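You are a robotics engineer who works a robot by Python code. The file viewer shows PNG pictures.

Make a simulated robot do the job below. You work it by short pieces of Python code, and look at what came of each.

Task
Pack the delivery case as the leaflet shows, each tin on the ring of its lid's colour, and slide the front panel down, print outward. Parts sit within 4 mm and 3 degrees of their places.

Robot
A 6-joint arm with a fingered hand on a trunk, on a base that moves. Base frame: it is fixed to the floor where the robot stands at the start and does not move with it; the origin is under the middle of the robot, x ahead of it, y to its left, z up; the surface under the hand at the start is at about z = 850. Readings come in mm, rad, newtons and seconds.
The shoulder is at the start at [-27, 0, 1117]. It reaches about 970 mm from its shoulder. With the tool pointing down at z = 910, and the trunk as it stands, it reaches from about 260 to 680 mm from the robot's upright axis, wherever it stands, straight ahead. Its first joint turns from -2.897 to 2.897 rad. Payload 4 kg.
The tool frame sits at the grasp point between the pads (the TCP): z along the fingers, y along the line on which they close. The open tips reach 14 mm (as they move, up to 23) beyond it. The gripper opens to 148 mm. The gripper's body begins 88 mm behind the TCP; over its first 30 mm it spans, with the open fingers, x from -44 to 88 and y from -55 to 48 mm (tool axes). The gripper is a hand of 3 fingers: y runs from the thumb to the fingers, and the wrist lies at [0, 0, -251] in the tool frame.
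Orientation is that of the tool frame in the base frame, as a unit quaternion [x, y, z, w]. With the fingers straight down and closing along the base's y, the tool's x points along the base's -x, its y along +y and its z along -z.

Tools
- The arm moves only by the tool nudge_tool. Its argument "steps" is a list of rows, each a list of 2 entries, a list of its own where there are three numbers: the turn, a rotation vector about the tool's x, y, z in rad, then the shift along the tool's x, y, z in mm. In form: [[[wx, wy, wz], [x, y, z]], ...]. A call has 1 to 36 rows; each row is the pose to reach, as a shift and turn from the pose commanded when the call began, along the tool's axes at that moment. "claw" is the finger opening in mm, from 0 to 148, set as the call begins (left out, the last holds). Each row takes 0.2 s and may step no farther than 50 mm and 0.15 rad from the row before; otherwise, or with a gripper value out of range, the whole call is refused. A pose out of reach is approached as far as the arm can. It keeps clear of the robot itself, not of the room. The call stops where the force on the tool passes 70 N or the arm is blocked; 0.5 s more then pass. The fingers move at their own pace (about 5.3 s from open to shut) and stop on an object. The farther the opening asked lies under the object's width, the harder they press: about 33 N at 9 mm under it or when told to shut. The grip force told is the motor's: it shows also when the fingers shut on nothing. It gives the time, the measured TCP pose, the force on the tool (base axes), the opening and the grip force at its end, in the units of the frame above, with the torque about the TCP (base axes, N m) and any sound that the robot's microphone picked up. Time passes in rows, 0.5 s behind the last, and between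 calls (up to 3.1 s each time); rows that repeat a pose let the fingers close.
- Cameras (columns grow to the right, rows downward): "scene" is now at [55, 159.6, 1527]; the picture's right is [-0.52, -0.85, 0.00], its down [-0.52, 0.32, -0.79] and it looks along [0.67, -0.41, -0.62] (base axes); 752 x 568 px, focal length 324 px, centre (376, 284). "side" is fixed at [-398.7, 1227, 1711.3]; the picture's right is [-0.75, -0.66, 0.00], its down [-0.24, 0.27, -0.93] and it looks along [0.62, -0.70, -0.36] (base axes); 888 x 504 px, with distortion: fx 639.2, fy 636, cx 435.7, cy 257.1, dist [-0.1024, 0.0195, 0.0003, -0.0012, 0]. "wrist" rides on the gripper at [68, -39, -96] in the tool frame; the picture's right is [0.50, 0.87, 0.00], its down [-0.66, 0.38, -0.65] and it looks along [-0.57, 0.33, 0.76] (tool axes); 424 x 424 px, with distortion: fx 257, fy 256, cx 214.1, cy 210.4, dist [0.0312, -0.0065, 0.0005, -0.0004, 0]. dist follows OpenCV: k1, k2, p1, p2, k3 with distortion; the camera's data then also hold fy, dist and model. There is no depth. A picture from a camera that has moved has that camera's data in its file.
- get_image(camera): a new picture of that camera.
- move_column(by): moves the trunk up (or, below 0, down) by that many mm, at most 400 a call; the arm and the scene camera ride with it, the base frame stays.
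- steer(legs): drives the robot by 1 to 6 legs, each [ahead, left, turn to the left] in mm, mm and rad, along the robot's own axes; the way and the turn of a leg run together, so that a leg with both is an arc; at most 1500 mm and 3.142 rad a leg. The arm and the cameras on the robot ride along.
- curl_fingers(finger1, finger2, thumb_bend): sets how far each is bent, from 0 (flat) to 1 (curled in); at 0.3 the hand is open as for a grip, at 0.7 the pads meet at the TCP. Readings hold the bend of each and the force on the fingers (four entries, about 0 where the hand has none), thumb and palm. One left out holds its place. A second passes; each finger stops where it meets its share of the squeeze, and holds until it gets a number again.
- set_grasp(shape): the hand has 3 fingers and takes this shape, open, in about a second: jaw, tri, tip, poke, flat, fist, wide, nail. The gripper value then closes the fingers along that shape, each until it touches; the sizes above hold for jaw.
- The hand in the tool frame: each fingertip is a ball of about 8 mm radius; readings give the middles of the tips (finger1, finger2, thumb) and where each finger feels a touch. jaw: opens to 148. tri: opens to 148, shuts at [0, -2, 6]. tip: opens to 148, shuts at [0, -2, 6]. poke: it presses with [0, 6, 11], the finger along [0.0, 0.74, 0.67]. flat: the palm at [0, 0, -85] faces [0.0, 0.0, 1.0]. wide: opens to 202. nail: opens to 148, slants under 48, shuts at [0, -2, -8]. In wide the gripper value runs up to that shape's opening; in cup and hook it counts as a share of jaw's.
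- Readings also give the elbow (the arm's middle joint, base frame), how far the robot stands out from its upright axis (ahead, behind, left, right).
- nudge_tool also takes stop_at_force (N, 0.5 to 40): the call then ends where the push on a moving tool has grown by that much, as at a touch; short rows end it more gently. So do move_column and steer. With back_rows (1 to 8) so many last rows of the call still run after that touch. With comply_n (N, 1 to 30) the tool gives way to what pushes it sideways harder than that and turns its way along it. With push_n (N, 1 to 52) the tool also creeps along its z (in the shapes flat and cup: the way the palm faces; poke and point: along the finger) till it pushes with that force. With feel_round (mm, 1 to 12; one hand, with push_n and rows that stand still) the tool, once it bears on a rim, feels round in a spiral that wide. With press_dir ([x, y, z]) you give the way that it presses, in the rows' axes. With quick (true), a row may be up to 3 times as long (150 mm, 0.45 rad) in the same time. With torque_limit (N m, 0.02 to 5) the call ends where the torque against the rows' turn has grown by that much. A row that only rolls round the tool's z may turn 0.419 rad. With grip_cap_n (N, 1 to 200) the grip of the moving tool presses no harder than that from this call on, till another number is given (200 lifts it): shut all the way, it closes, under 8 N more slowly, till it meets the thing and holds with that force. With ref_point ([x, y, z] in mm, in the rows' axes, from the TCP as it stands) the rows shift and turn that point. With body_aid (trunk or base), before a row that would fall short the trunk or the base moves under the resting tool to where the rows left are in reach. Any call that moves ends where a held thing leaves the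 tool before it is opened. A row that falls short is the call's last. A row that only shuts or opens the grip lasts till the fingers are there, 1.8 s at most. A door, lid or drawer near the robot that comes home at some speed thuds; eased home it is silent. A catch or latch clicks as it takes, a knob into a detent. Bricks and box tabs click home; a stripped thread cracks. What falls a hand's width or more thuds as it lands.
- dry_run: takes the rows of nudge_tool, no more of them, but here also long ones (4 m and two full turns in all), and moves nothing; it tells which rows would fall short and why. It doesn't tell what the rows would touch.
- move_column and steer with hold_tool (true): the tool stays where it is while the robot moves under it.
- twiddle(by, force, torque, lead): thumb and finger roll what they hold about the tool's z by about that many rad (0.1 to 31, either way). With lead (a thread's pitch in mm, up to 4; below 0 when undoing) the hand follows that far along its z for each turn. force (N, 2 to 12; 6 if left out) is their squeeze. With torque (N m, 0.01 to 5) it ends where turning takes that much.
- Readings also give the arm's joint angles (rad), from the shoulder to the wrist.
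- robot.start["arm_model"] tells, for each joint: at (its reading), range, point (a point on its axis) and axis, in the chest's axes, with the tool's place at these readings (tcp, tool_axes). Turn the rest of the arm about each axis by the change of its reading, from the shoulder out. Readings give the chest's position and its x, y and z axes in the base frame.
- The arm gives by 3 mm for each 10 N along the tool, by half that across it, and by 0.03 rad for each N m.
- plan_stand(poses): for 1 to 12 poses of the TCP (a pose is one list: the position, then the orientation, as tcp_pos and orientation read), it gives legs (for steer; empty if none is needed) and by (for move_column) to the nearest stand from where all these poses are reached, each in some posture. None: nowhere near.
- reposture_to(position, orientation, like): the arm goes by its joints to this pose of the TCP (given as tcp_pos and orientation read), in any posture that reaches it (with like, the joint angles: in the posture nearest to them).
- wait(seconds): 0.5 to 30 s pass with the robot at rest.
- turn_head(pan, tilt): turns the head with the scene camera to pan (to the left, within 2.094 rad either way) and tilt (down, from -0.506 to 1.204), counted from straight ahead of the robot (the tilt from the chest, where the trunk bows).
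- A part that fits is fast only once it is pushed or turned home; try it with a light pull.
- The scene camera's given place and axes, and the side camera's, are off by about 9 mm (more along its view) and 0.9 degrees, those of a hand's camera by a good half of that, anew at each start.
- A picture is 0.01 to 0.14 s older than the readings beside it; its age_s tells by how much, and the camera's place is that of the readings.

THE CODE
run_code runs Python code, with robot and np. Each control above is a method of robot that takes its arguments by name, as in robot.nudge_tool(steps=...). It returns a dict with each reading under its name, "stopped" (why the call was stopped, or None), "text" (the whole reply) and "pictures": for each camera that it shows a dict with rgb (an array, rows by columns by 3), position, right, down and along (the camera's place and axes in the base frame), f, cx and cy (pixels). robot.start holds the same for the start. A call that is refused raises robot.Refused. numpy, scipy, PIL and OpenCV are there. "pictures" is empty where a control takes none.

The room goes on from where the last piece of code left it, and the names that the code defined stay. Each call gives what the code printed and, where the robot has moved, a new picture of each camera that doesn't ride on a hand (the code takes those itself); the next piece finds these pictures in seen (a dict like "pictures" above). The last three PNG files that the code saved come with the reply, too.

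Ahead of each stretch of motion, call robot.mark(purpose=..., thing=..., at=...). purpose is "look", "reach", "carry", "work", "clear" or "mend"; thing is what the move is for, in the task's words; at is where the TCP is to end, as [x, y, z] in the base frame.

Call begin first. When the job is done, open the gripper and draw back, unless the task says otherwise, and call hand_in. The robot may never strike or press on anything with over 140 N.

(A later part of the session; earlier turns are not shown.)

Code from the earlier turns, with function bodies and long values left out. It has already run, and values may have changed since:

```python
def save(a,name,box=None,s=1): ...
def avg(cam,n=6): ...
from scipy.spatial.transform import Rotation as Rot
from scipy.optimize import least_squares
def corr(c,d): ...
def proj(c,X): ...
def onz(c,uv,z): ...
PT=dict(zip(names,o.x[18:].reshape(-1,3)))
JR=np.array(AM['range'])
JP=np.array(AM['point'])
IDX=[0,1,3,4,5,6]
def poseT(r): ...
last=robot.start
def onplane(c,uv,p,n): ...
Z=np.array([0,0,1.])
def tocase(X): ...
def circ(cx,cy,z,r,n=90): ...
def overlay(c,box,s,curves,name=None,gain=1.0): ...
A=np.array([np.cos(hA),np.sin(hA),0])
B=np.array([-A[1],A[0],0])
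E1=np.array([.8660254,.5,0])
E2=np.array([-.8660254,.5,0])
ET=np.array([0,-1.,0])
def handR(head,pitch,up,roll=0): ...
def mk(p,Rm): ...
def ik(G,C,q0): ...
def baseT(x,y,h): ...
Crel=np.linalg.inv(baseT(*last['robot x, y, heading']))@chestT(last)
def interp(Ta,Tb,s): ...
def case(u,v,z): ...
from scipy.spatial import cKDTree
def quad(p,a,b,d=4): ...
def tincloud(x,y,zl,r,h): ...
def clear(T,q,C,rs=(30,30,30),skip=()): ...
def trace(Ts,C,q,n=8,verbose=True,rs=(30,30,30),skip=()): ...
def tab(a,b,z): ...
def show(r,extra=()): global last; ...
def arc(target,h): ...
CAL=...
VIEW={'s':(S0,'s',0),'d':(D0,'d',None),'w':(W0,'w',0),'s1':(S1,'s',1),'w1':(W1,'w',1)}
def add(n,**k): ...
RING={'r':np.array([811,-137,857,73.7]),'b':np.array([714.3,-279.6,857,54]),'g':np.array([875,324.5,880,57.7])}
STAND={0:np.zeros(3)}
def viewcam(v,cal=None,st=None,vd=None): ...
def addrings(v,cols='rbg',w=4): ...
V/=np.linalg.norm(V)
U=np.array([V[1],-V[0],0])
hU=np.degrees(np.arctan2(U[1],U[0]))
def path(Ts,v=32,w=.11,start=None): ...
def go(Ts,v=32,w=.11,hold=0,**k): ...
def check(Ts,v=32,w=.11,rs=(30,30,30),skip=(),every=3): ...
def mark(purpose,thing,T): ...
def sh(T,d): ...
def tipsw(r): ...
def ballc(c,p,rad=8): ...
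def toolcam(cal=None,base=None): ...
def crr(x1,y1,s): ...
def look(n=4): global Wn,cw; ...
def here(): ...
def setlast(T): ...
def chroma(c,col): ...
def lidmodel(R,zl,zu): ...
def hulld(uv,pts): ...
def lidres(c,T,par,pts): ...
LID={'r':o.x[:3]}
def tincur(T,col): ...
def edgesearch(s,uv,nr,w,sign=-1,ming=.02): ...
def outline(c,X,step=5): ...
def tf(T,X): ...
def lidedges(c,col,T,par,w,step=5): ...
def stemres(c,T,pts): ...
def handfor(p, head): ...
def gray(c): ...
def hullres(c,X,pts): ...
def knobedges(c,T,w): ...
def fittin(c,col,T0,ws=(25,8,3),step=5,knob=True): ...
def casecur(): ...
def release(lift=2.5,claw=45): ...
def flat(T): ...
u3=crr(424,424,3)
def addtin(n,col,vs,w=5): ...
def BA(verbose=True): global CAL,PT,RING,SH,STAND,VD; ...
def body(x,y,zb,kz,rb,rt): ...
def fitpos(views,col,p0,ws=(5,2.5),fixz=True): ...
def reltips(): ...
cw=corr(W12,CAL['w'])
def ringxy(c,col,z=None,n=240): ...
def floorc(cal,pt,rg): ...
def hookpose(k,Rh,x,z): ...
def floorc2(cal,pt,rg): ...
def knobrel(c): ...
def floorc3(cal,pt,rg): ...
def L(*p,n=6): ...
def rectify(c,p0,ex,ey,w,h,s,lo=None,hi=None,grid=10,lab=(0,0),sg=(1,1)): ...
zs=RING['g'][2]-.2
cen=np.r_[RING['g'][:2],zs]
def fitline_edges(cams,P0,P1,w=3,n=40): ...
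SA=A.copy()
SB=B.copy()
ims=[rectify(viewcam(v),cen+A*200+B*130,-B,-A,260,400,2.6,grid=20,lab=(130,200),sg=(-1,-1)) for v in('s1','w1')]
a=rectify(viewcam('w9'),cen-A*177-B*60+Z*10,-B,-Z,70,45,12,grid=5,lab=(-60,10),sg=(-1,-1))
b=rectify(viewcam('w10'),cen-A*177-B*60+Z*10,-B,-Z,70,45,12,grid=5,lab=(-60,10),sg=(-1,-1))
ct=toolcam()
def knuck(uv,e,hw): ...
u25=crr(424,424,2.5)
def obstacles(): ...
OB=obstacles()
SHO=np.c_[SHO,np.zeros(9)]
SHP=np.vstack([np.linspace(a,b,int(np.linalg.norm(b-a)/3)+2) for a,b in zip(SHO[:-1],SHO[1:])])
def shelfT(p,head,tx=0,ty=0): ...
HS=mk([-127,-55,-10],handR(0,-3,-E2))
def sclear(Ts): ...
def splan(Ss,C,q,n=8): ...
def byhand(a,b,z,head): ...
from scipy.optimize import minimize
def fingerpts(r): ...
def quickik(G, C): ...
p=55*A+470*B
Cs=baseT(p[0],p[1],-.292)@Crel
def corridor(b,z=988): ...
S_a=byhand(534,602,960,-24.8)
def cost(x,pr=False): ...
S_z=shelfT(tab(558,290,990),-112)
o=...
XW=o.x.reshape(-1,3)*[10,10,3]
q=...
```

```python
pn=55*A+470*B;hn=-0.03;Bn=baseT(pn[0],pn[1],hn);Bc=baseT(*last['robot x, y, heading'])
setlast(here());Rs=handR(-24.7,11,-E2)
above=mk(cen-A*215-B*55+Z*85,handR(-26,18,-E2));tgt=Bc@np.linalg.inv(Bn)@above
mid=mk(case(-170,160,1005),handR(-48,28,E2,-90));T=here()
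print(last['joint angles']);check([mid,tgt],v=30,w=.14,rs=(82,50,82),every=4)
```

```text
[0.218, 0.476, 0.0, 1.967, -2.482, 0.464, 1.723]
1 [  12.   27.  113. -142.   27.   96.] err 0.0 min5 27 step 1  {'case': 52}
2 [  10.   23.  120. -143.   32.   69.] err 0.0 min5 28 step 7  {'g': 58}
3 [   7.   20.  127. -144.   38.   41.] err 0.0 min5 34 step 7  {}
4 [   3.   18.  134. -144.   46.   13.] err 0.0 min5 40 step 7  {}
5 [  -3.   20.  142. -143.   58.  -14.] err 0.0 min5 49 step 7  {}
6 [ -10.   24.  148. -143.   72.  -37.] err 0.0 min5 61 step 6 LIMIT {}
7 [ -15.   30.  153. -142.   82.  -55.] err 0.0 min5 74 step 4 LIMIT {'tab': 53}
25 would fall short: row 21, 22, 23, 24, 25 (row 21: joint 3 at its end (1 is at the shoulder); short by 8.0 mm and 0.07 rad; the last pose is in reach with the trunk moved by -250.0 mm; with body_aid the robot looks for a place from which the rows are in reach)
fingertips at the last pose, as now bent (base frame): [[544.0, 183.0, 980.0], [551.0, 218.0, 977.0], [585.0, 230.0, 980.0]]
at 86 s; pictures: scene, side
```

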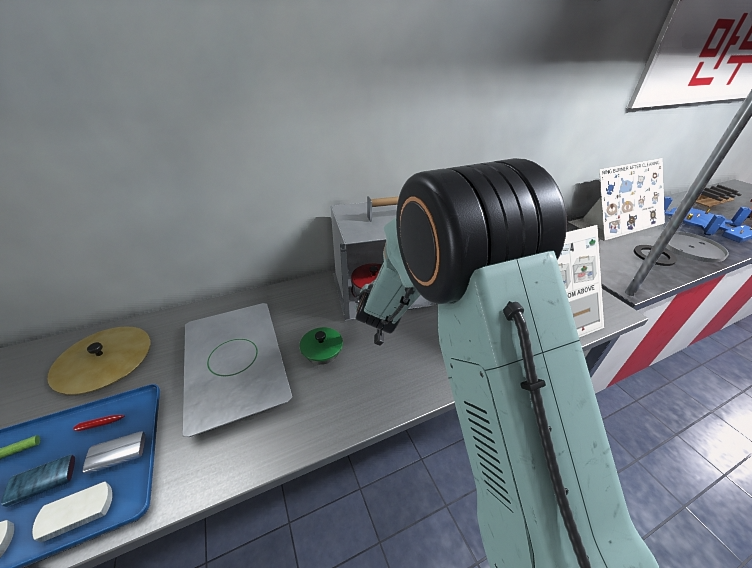

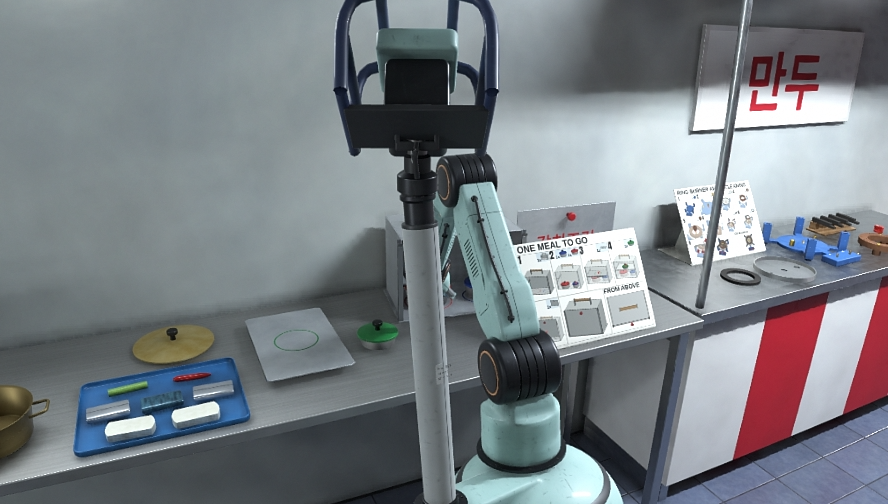

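```python
for a_,b_ in((35,445),(20,470),(25,430)):
    pn=a_*A+b_*B;Bn=baseT(pn[0],pn[1],hn);Cs=Bn@Crel;print(a_,b_)
    above=mk(cen-A*205-B*55+Z*58,handR(-24.7,12,-E2))
    q=trace([above,above,mk(tab(462,602,905),Rs),mk(tab(535,602,905),Rs)],Cs,np.radians([-10,45,0,145,-145,95,-55]),rs=(None,50,None))
    splan([S_a]+[byhand(a,b,990,h) for a,b,h in XW]+[S_z,shelfT(case(-70,0,985),hU-90),shelfT(case(-8,0,985),hU-90)],Cs,q)
```

```text
35 445
1 [ -15.   41.  145. -142.   90.  -53.] err 0.0 min5 90 step 5  {'tab': 24}
2 [ -14.   48.  141. -143.   94.  -51.] err 0.0 min5 91 step 1  {'tab': -9}
3 [  -7.   47.  132. -150.   85.  -57.] err 0.0 min5 85 step 1  {'slat': 25, 'tab': -9}
1 [ -24.   46.  123. -102.   95.  -64.] err 0.0 max5 100  {'tab': 39, 'Scase': 38}
2 [-27.  49. 111. -68. 102. -71.] err 0.0 max5 102  {'Scase': 25}
3 [ -2.  53.  94. -71. 102. -84.] err 0.0 max5 102  {'Scase': 11, 'Sleaf': 24}
4 [ 12.  62.  72. -75. 103. -97.] err 0.0 max5 103  {'g': 16, 'slat': 33, 'Scase': 0, 'Sleaf': 2}
5 [  14.   71.   50.  -79.  105. -111.] err 0.0 max5 105  {'case': 0, 'g': 15, 'slat': 33, 'Scase': 2, 'Sleaf': 18}
20 470
1 [  -9.   41.  145. -148.   91.  -54.] err 0.0 min5 91 step 4  {'tab': 24}
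2 [  -8.   48.  142. -149.   95.  -52.] err 0.0 min5 91 step 1  {'tab': -9}
3 [  -2.   47.  132. -155.   85.  -57.] err 0.0 min5 85 step 1  {'slat': 25, 'tab': -9}
1 [ -20.   46.  124. -106.   95.  -63.] err 0.0 max5 100  {'tab': 39, 'Scase': 38}
2 [-24.  48. 113. -71. 100. -70.] err 0.0 max5 100  {'Scase': 25}
3 [  1.  53.  93. -73. 101. -85.] err 0.0 max5 101  {'Scase': 11, 'Sleaf': 24}
4 [  15.   64.   68.  -77.  102. -100.] err 0.0 max5 102  {'g': 16, 'slat': 33, 'Scase': 0, 'Sleaf': 2}
5 [  16.   74.   44.  -81.  103. -114.] err 0.0 max5 103  {'case': 0, 'g': 15, 'slat': 33, 'Scase': 2, 'Sleaf': 18}
25 430
1 [ -16.   41.  142. -141.   88.  -55.] err 0.0 min5 88 step 7  {'tab': 24}
2 [ -15.   48.  139. -142.   91.  -53.] err 0.0 min5 88 step 1  {'tab': -9}
3 [  -8.   47.  129. -149.   83.  -59.] err 0.0 min5 83 step 1  {'slat': 25, 'tab': -9}
1 [ -24.   47.  120. -102.   95.  -67.] err 0.0 max5 98  {'tab': 39, 'Scase': 38}
2 [-28.  50. 107. -68. 103. -73.] err 0.0 max5 103  {'Scase': 25}
3 [ -3.  55.  90. -70. 104. -86.] err 0.0 max5 104  {'Scase': 11, 'Sleaf': 24}
4 [  11.   64.   68.  -75.  105. -100.] err 0.0 max5 105  {'g': 16, 'slat': 33, 'Scase': 0, 'Sleaf': 2}
5 [  13.   74.   43.  -80.  106. -114.] err 0.0 max5 106  {'case': 0, 'g': 15, 'slat': 33, 'Scase': 2, 'Sleaf': 18}
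at 86 s; pictures: none, as the robot has not moved
```

```python
pn=32*A+450*B;hn=-0.08;Bn=baseT(pn[0],pn[1],hn)
for s in(0,.25,.5,.75,1):
    Bi=interp(Bc,Bn,s);print(clear(Bi@np.linalg.inv(Bc)@here(),np.array(last['joint angles']),Bi@Crel,(36,-9,36)),end=' ')
mark('reach','shelf',mk(cen-A*200-B*55+Z*25,Rs))
r=robot.steer(legs=[arc(pn,hn)]);show(r,('robot x, y, heading','chest position'))
r=robot.curl_fingers(finger1=0,thumb_bend=0,finger2=0.47);show(r)
W29=look();S29=avg('scene',8);print(tocase(here()[:3,3]))
save(W29['rgb'][::-1,::-1].copy(),'a.png',None,2.5)
```

```text
{'case': 61, 'leaf': 177, 'r': 123, 'b': 211, 'g': 102, 'slat': 233, 'tab': 106} {'case': 45, 'leaf': 220, 'r': 127, 'b': 238, 'g': 75, 'slat': 195, 'tab': 106} {'case': 46, 'leaf': 264, 'r': 138, 'b': 271, 'g': 55, 'slat': 159, 'tab': 106} {'case': 54, 'leaf': 307, 'r': 159, 'b': 308, 'g': 52, 'slat': 129, 'tab': 106} {'case': 82, 'leaf': 350, 'r': 188, 'b': 347, 'g': 50, 'slat': 104, 'tab': 106} stopped None; t 87.6; tcp_pos [794.5, 137.3, 987.7]; wrist_force [0.3, 0.5, -0.5]; wrist_torque [0.02, 0.03, -0.01]; finger_gap 47.1; finger_force 0.1; bend [0.55, 0.81, 0.55]; finger forces [0.1, 0.0, 0.1, 0.1, 0.0, 0.0]; fingertips [[31.3, 17.7, 6.3], [8.1, -3.3, -10.0], [-0.3, -36.0, 6.4]]; robot x, y, heading [213.8, 396.5, -0.083]; chest position [158.7, 403.6, 1121.8]; q [  12.   27.  112. -141.   27.   98.]
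stopped None; t 88.9; tcp_pos [794.7, 137.5, 987.8]; wrist_force [-0.8, -0.2, -0.2]; wrist_torque [-0.02, -0.02, -0.01]; finger_gap 136.5; finger_force 0.1; bend [0.29, 0.61, 0.38]; finger forces [0.1, 0.1, 0.0, 0.0, 0.0, 0.0]; fingertips [[73.0, 41.3, 0.8], [-20.9, 11.6, 5.6], [0.2, -90.2, -2.2]]; q [  12.   27.  112. -141.   27.   98.]
  > mean force: [-0.08, -0.02, 0.0]
[[-55.26 296.84 988.73]]
at 89 s; pictures: scene, side, a.png
```

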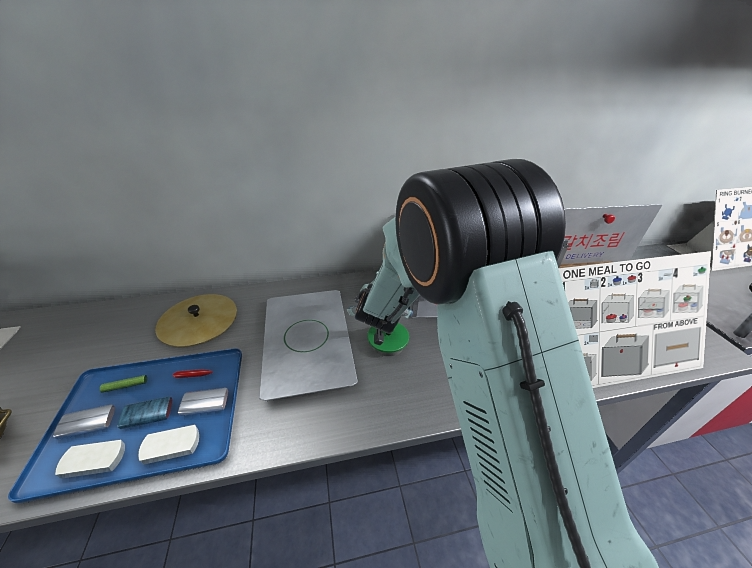

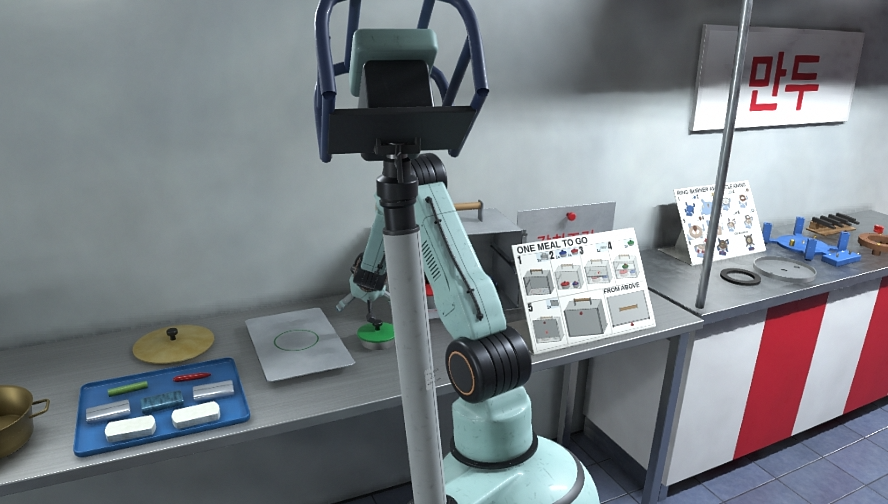

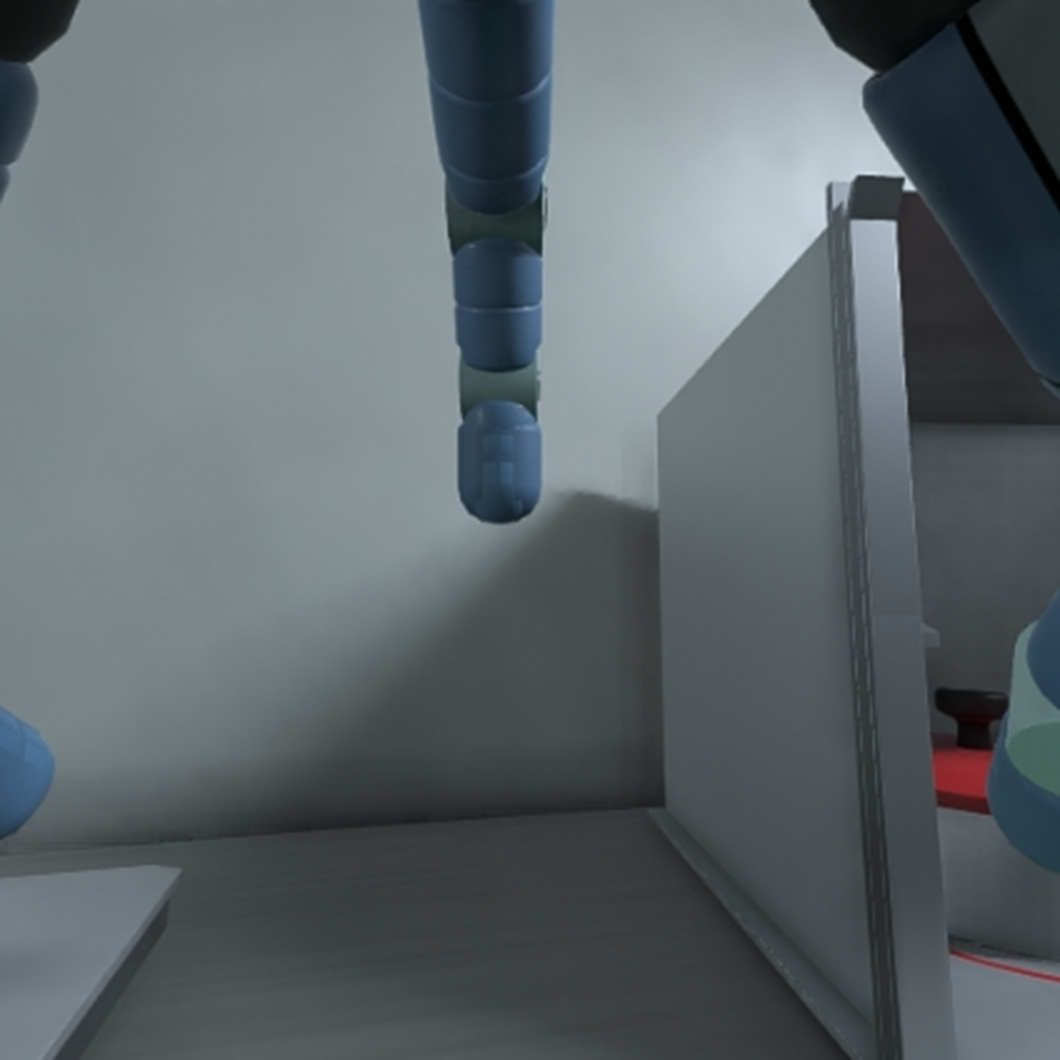

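```python
setlast(here());T=here()
above=mk(cen-A*200-B*55+Z*50,handR(-24.7,12,-E2))
mid=mk(tab(550,520,1010),handR(-34,24,E2,-100))
way=[mid,mk(cen-A*190-B*60+Z*82,handR(-26,14,E2,-168)),above];check(way,v=30,w=.14,rs=(90,50,90),every=3)
```

```text
1 [  12.   26.  115. -141.   29.   90.] err 0.0 min5 27 step 3  {'g': 48}
2 [   9.   23.  120. -142.   34.   70.] err 0.0 min5 30 step 7  {'g': 42, 'slat': 55}
3 [   7.   21.  126. -143.   39.   50.] err 0.0 min5 36 step 7  {'g': 36, 'slat': 56}
4 [   4.   20.  131. -145.   45.   30.] err 0.0 min5 41 step 6  {'g': 37}
5 [   1.   19.  136. -146.   51.   11.] err 0.0 min5 47 step 6  {'g': 49}
6 [  -4.   21.  140. -146.   60.   -8.] err 0.0 min5 54 step 6  {}
7 [  -9.   25.  143. -146.   70.  -26.] err 0.0 min5 63 step 6  {}
8 [ -14.   33.  145. -145.   81.  -43.] err 0.0 min5 74 step 6  {'tab': 55}
9 [ -16.   43.  144. -145.   91.  -54.] err 0.0 min5 84 step 4  {'tab': 16}
26 would fall short: row 25, 26 (row 25: joint 6 at its end (1 is at the shoulder); short by 8.0 mm and 2.164 rad; another posture of the arm reaches the last pose; with body_aid the robot looks for a place from which the rows are in reach)
fingertips at the last pose, as now bent (base frame): [[650.0, 283.0, 971.0], [673.0, 353.0, 906.0], [711.0, 421.0, 975.0]]
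at 89 s; pictures: scene, side
```

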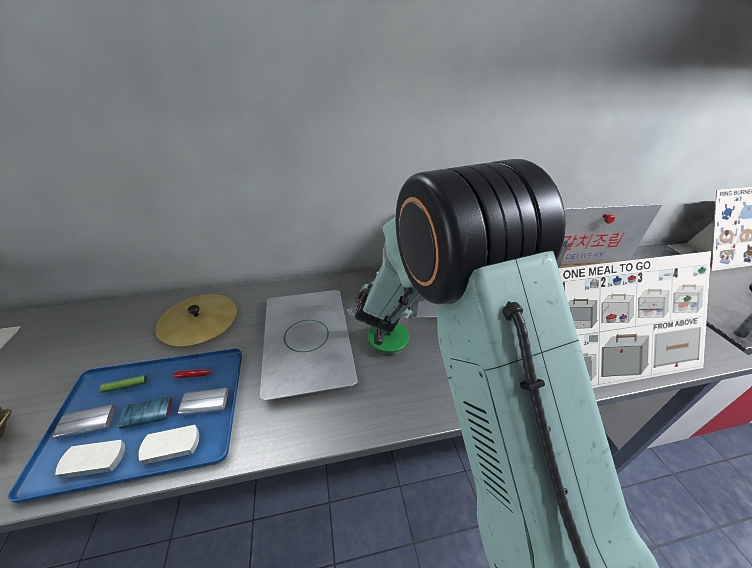

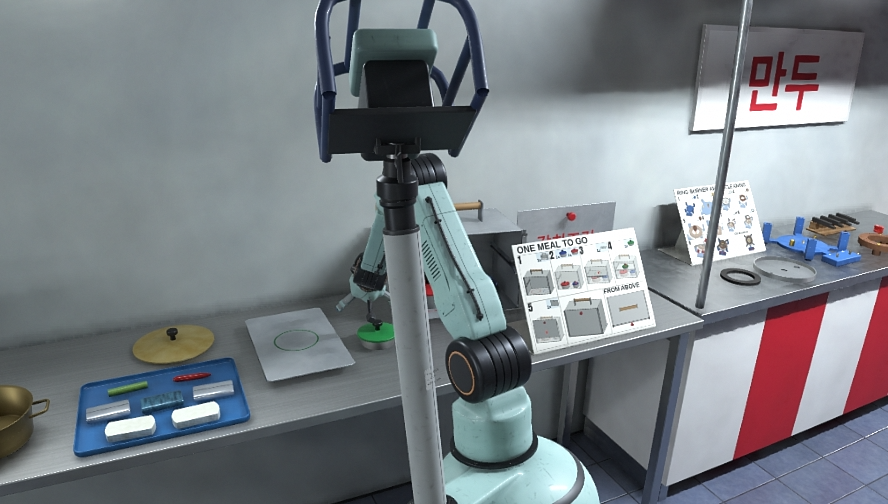

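```python
def torows(Ps,start=None):
    Ti=np.linalg.inv(poseT(last) if start is None else start);out=[];prev=np.zeros(3)
    for T in Ps:
        M=Ti@T;rv=Rot.from_matrix(M[:3,:3]).as_rotvec();n=np.linalg.norm(rv)
        if n>2 and rv@prev<0: rv=rv*(1-2*np.pi/n)
        prev=rv;out.append([rv.tolist(),M[:3,3].tolist()])
    return out
rows=torows(path(way,30,.14));print(np.array([r_[0] for r_ in rows[-4:]]));print(robot.dry_run(steps=rows)['text'])
```

```text
[[ 0.23 -0.52 -2.91]
 [ 0.29 -0.56 -3.03]
 [ 0.34 -0.59 -3.11]
 [ 0.36 -0.61 -3.15]]
every row is in reach
fingertips at the last pose, as now bent (base frame): [[650.0, 283.0, 971.0], [673.0, 353.0, 906.0], [711.0, 421.0, 975.0]]
at 89 s; pictures: scene, side
```

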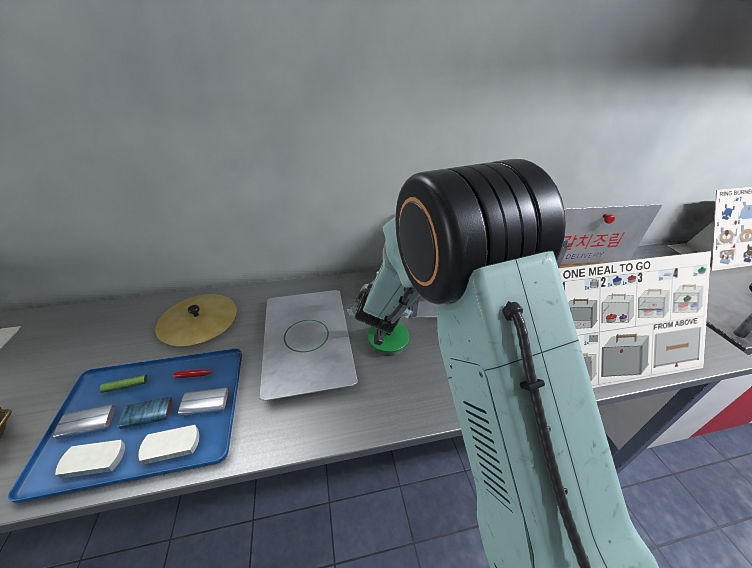

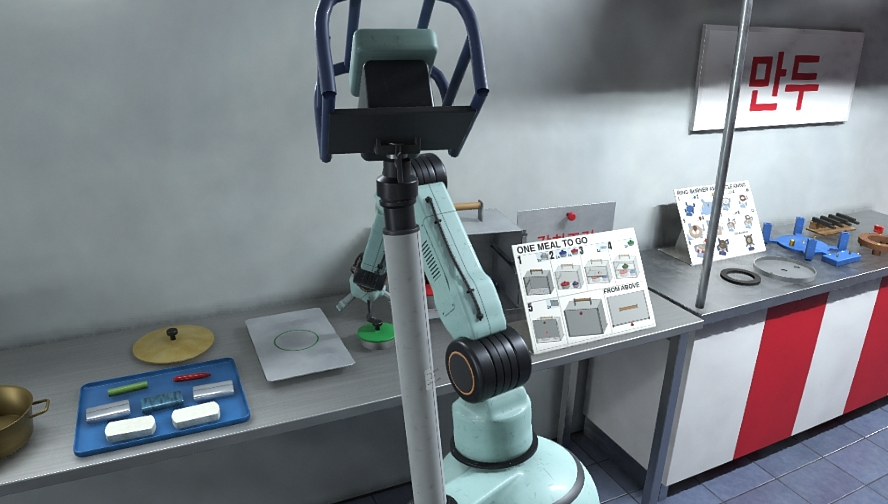

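```python
mark('reach','shelf',above)
r=go(way,v=30,w=.135,hold=2)
W30=look();S30=avg('scene',8);D30=avg('side',8);cd=corr(D30,CAL['d'])
TS0=shelfT(cen-A*.3-B*.2,-24.68)
def shcur(T): return [tf(T,SHP),tf(T,circ(0,0,0,RING['g'][3]))]
overlay(cw,(0,0,424,424),3,shcur(TS0)+[ballc(cw,p) for p in tipsw(last)],'a.png',1.1);overlay(cd,(270,310,400,410),10,[ballc(cd,p) for p in tipsw(last)],'b.png',1.3);
```

```text
stopped None; t 94.8; tcp_pos [671.5, 354.2, 930.9]; wrist_force [0.8, -0.1, -0.3]; wrist_torque [-0.02, 0.03, -0.01]; finger_gap 177.0; finger_force 0.1; bend [0.05, 0.47, 0.0]; finger forces [0.1, 0.0, 0.1, 0.1, 0.0, 0.0]; fingertips [[94.5, 54.8, -11.2], [-43.3, 24.8, 5.7], [-0.6, -111.8, -15.2]]; q [ -16.   43.  144. -145.   91.  -54.]
  > mean force: [-0.39, 0.23, 0.13]
  > joints allow a turn about the tool's z of: [3.84, -1.92]
rows 29 err mm [-0.47  1.33  0.54] deg [ 0.13 -0.08 -0.02]
at 95 s; pictures: scene, side, a.png, b.png
```

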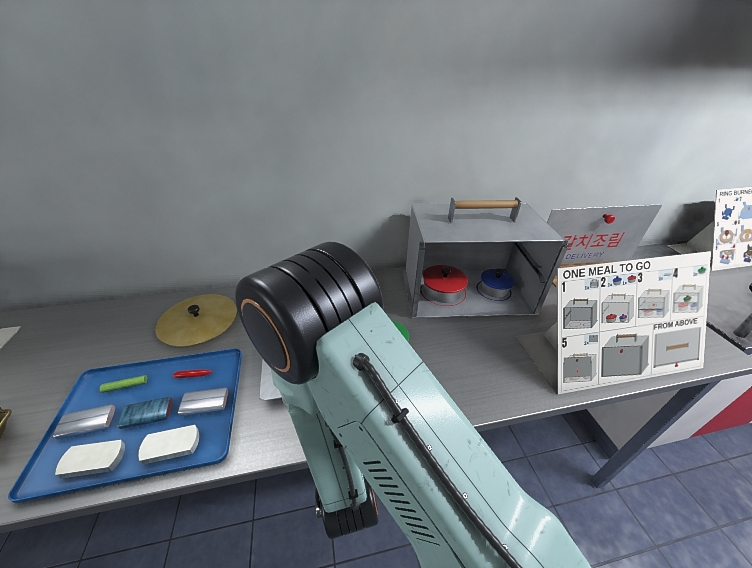

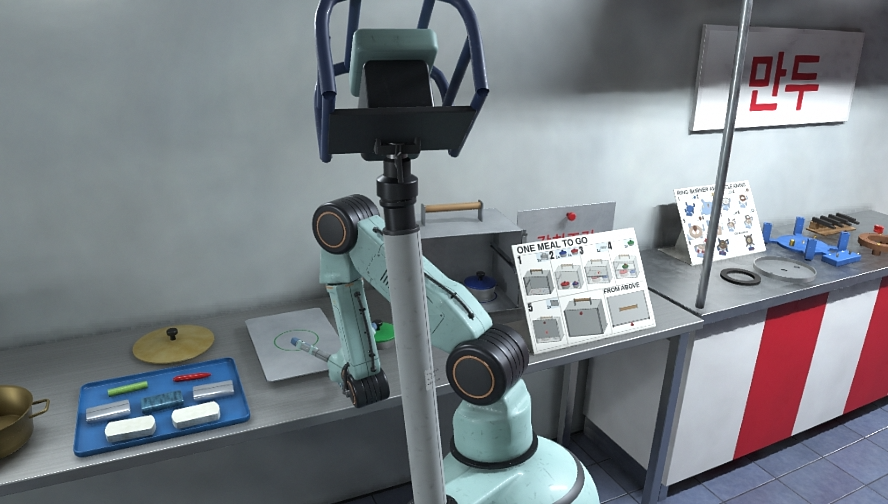

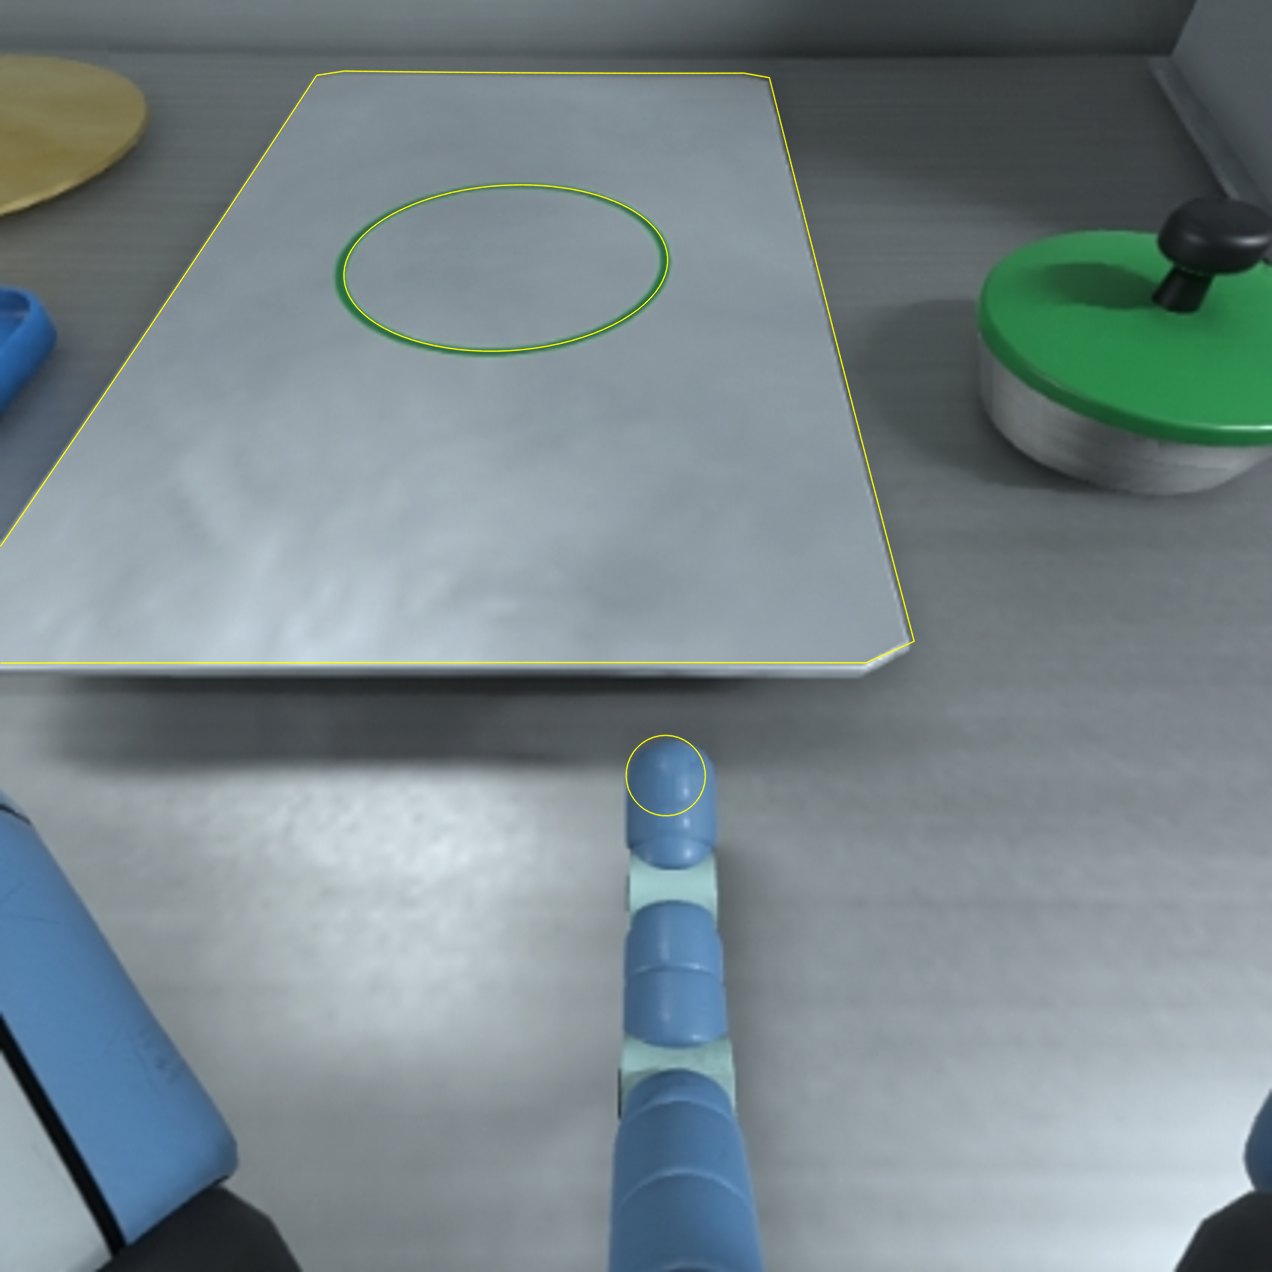

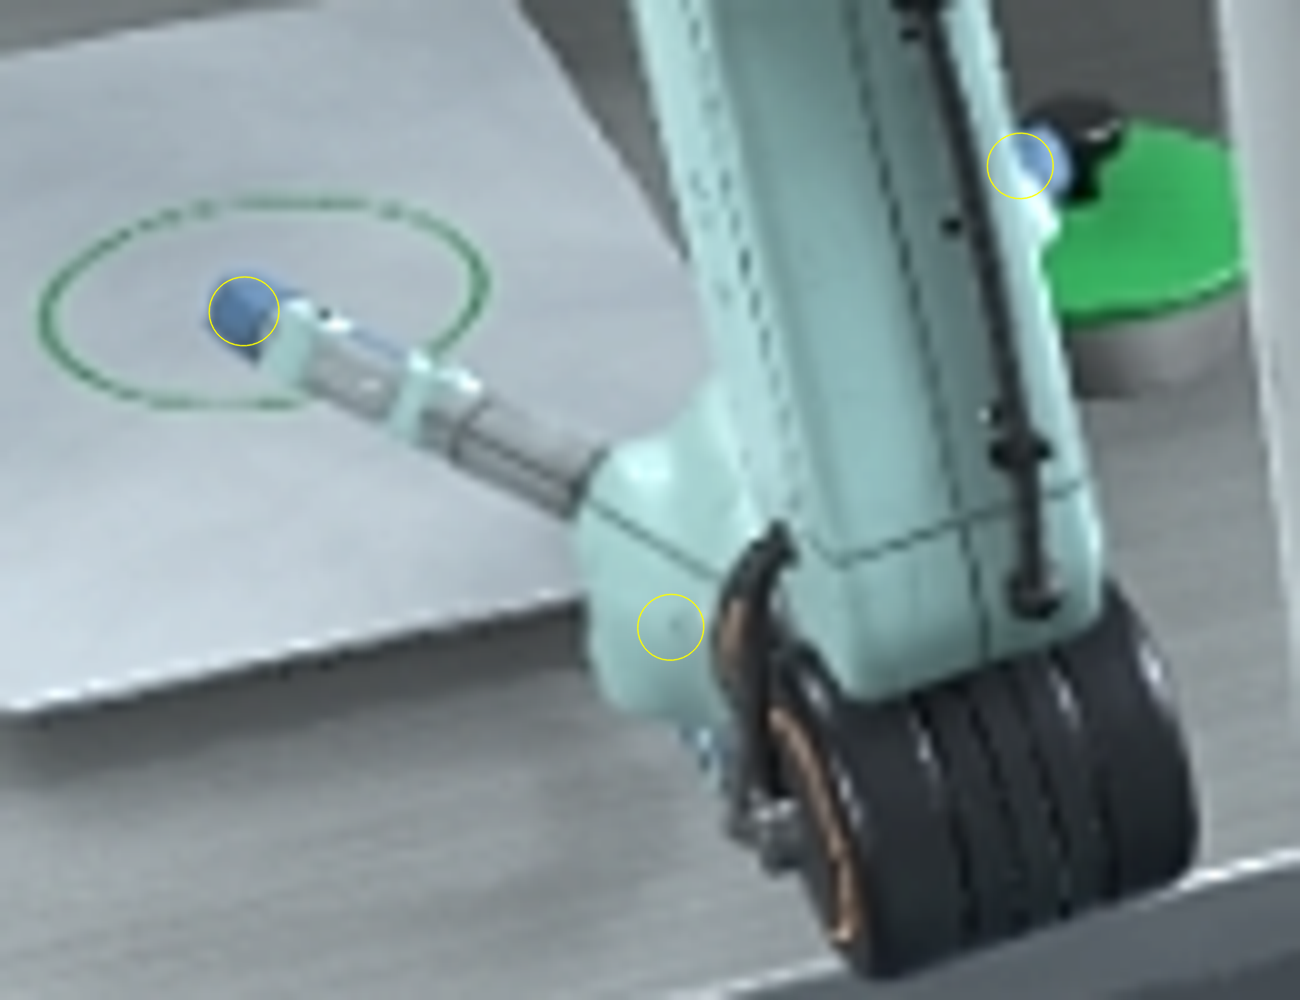

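```python
r=robot.set_grasp(shape='flat');show(r)
look();a=overlay(cw,(0,0,424,424),2.5,[ballc(cw,p) for p in tipsw(last)],'a.png',1.1)
```

```text
stopped None; t 95.7; tcp_pos [671.6, 354.2, 931.0]; wrist_force [0.4, -0.2, -0.2]; wrist_torque [0.02, 0.0, 0.0]; finger_gap 0.1; finger_force 0.1; bend [0.57, 0.6, 0.78]; finger forces [0.0, 0.0, 0.0, 0.0, 0.0, 0.1]; fingertips [[18.6, 15.2, 16.2], [-17.5, 9.5, 14.9], [-0.5, 27.1, -4.2]]; q [ -16.   43.  144. -145.   91.  -54.]
at 96 s; pictures: scene, side, a.png
```

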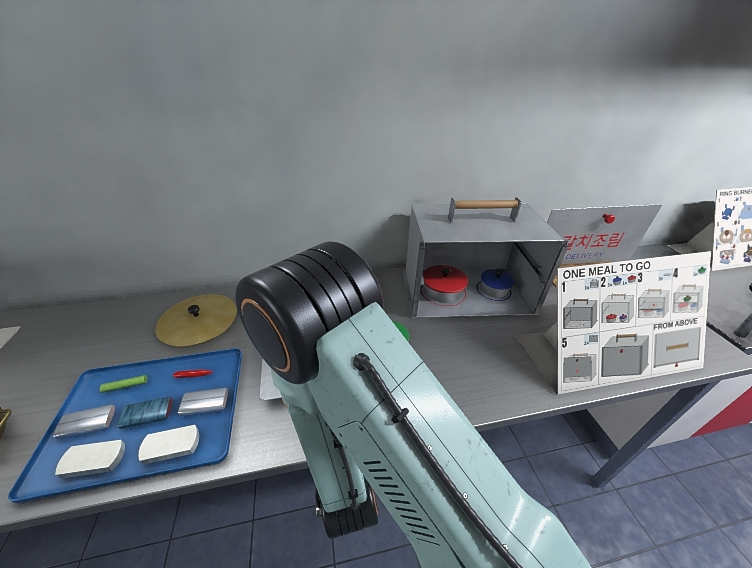

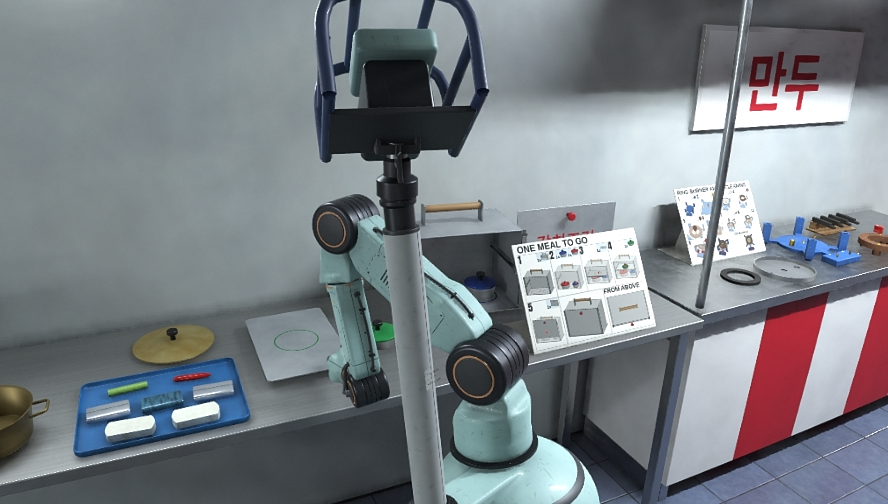

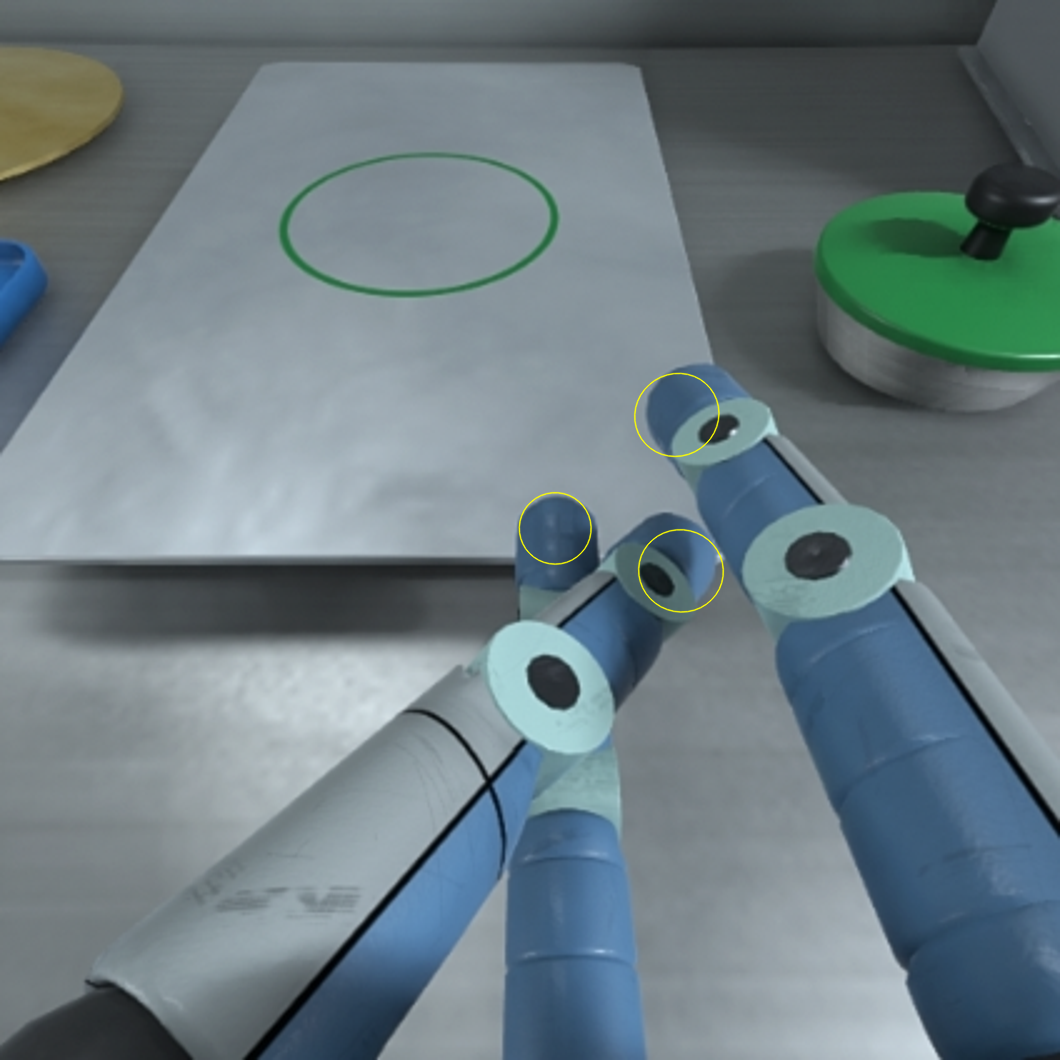

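```python
r=robot.curl_fingers(finger1=0.49,thumb_bend=0.49,finger2=0.47);show(r)
STAND[2]=np.zeros(3);VIEW['w30']=(W30,'w',2);VIEW['s30']=(S30,'s',2);VIEW['w29']=(W29,'w',2);VIEW['s29']=(S29,'s',2)
addrings('w30','g',5);addrings('s30','rb',2);addrings('s29','g',2);addtin('kg','g',['w30'],5);addtin('kr4','r',['s30']);addtin('kb3','b',['s30'])
add('cBL',w29=u25(657,414));add('sFR',w29=u25(182,869))
look();overlay(cw,(0,0,424,424),2.5,[ballc(cw,p) for p in tipsw(last)],'a.png',1.1)
overlay(viewcam('s30'),(395,185,595,335),7,[PT[n] for n in('cBL','cBR','cFL','cFR','hL','hR','lTL','pTL','flFL')],'b.png',1.2);
```

```text
stopped None; t 97.0; tcp_pos [671.6, 354.2, 931.0]; wrist_force [-0.6, 0.1, -0.4]; wrist_torque [-0.01, -0.03, 0.02]; finger_gap 25.4; finger_force 0.0; bend [0.51, 0.52, 0.3]; finger forces [0.0, 0.1, 0.1, 0.0, 0.0, 0.0]; fingertips [[34.2, 18.8, 13.6], [-32.3, 19.5, 13.7], [0.6, -0.5, 8.9]]; q [ -16.   43.  144. -145.   91.  -54.]
  > mean force: [-0.08, -0.06, -0.22]
w30 g 72 | s30 r 38 | s30 b 22 | s29 g 72 |
at 97 s; pictures: scene, side, a.png, b.png
```

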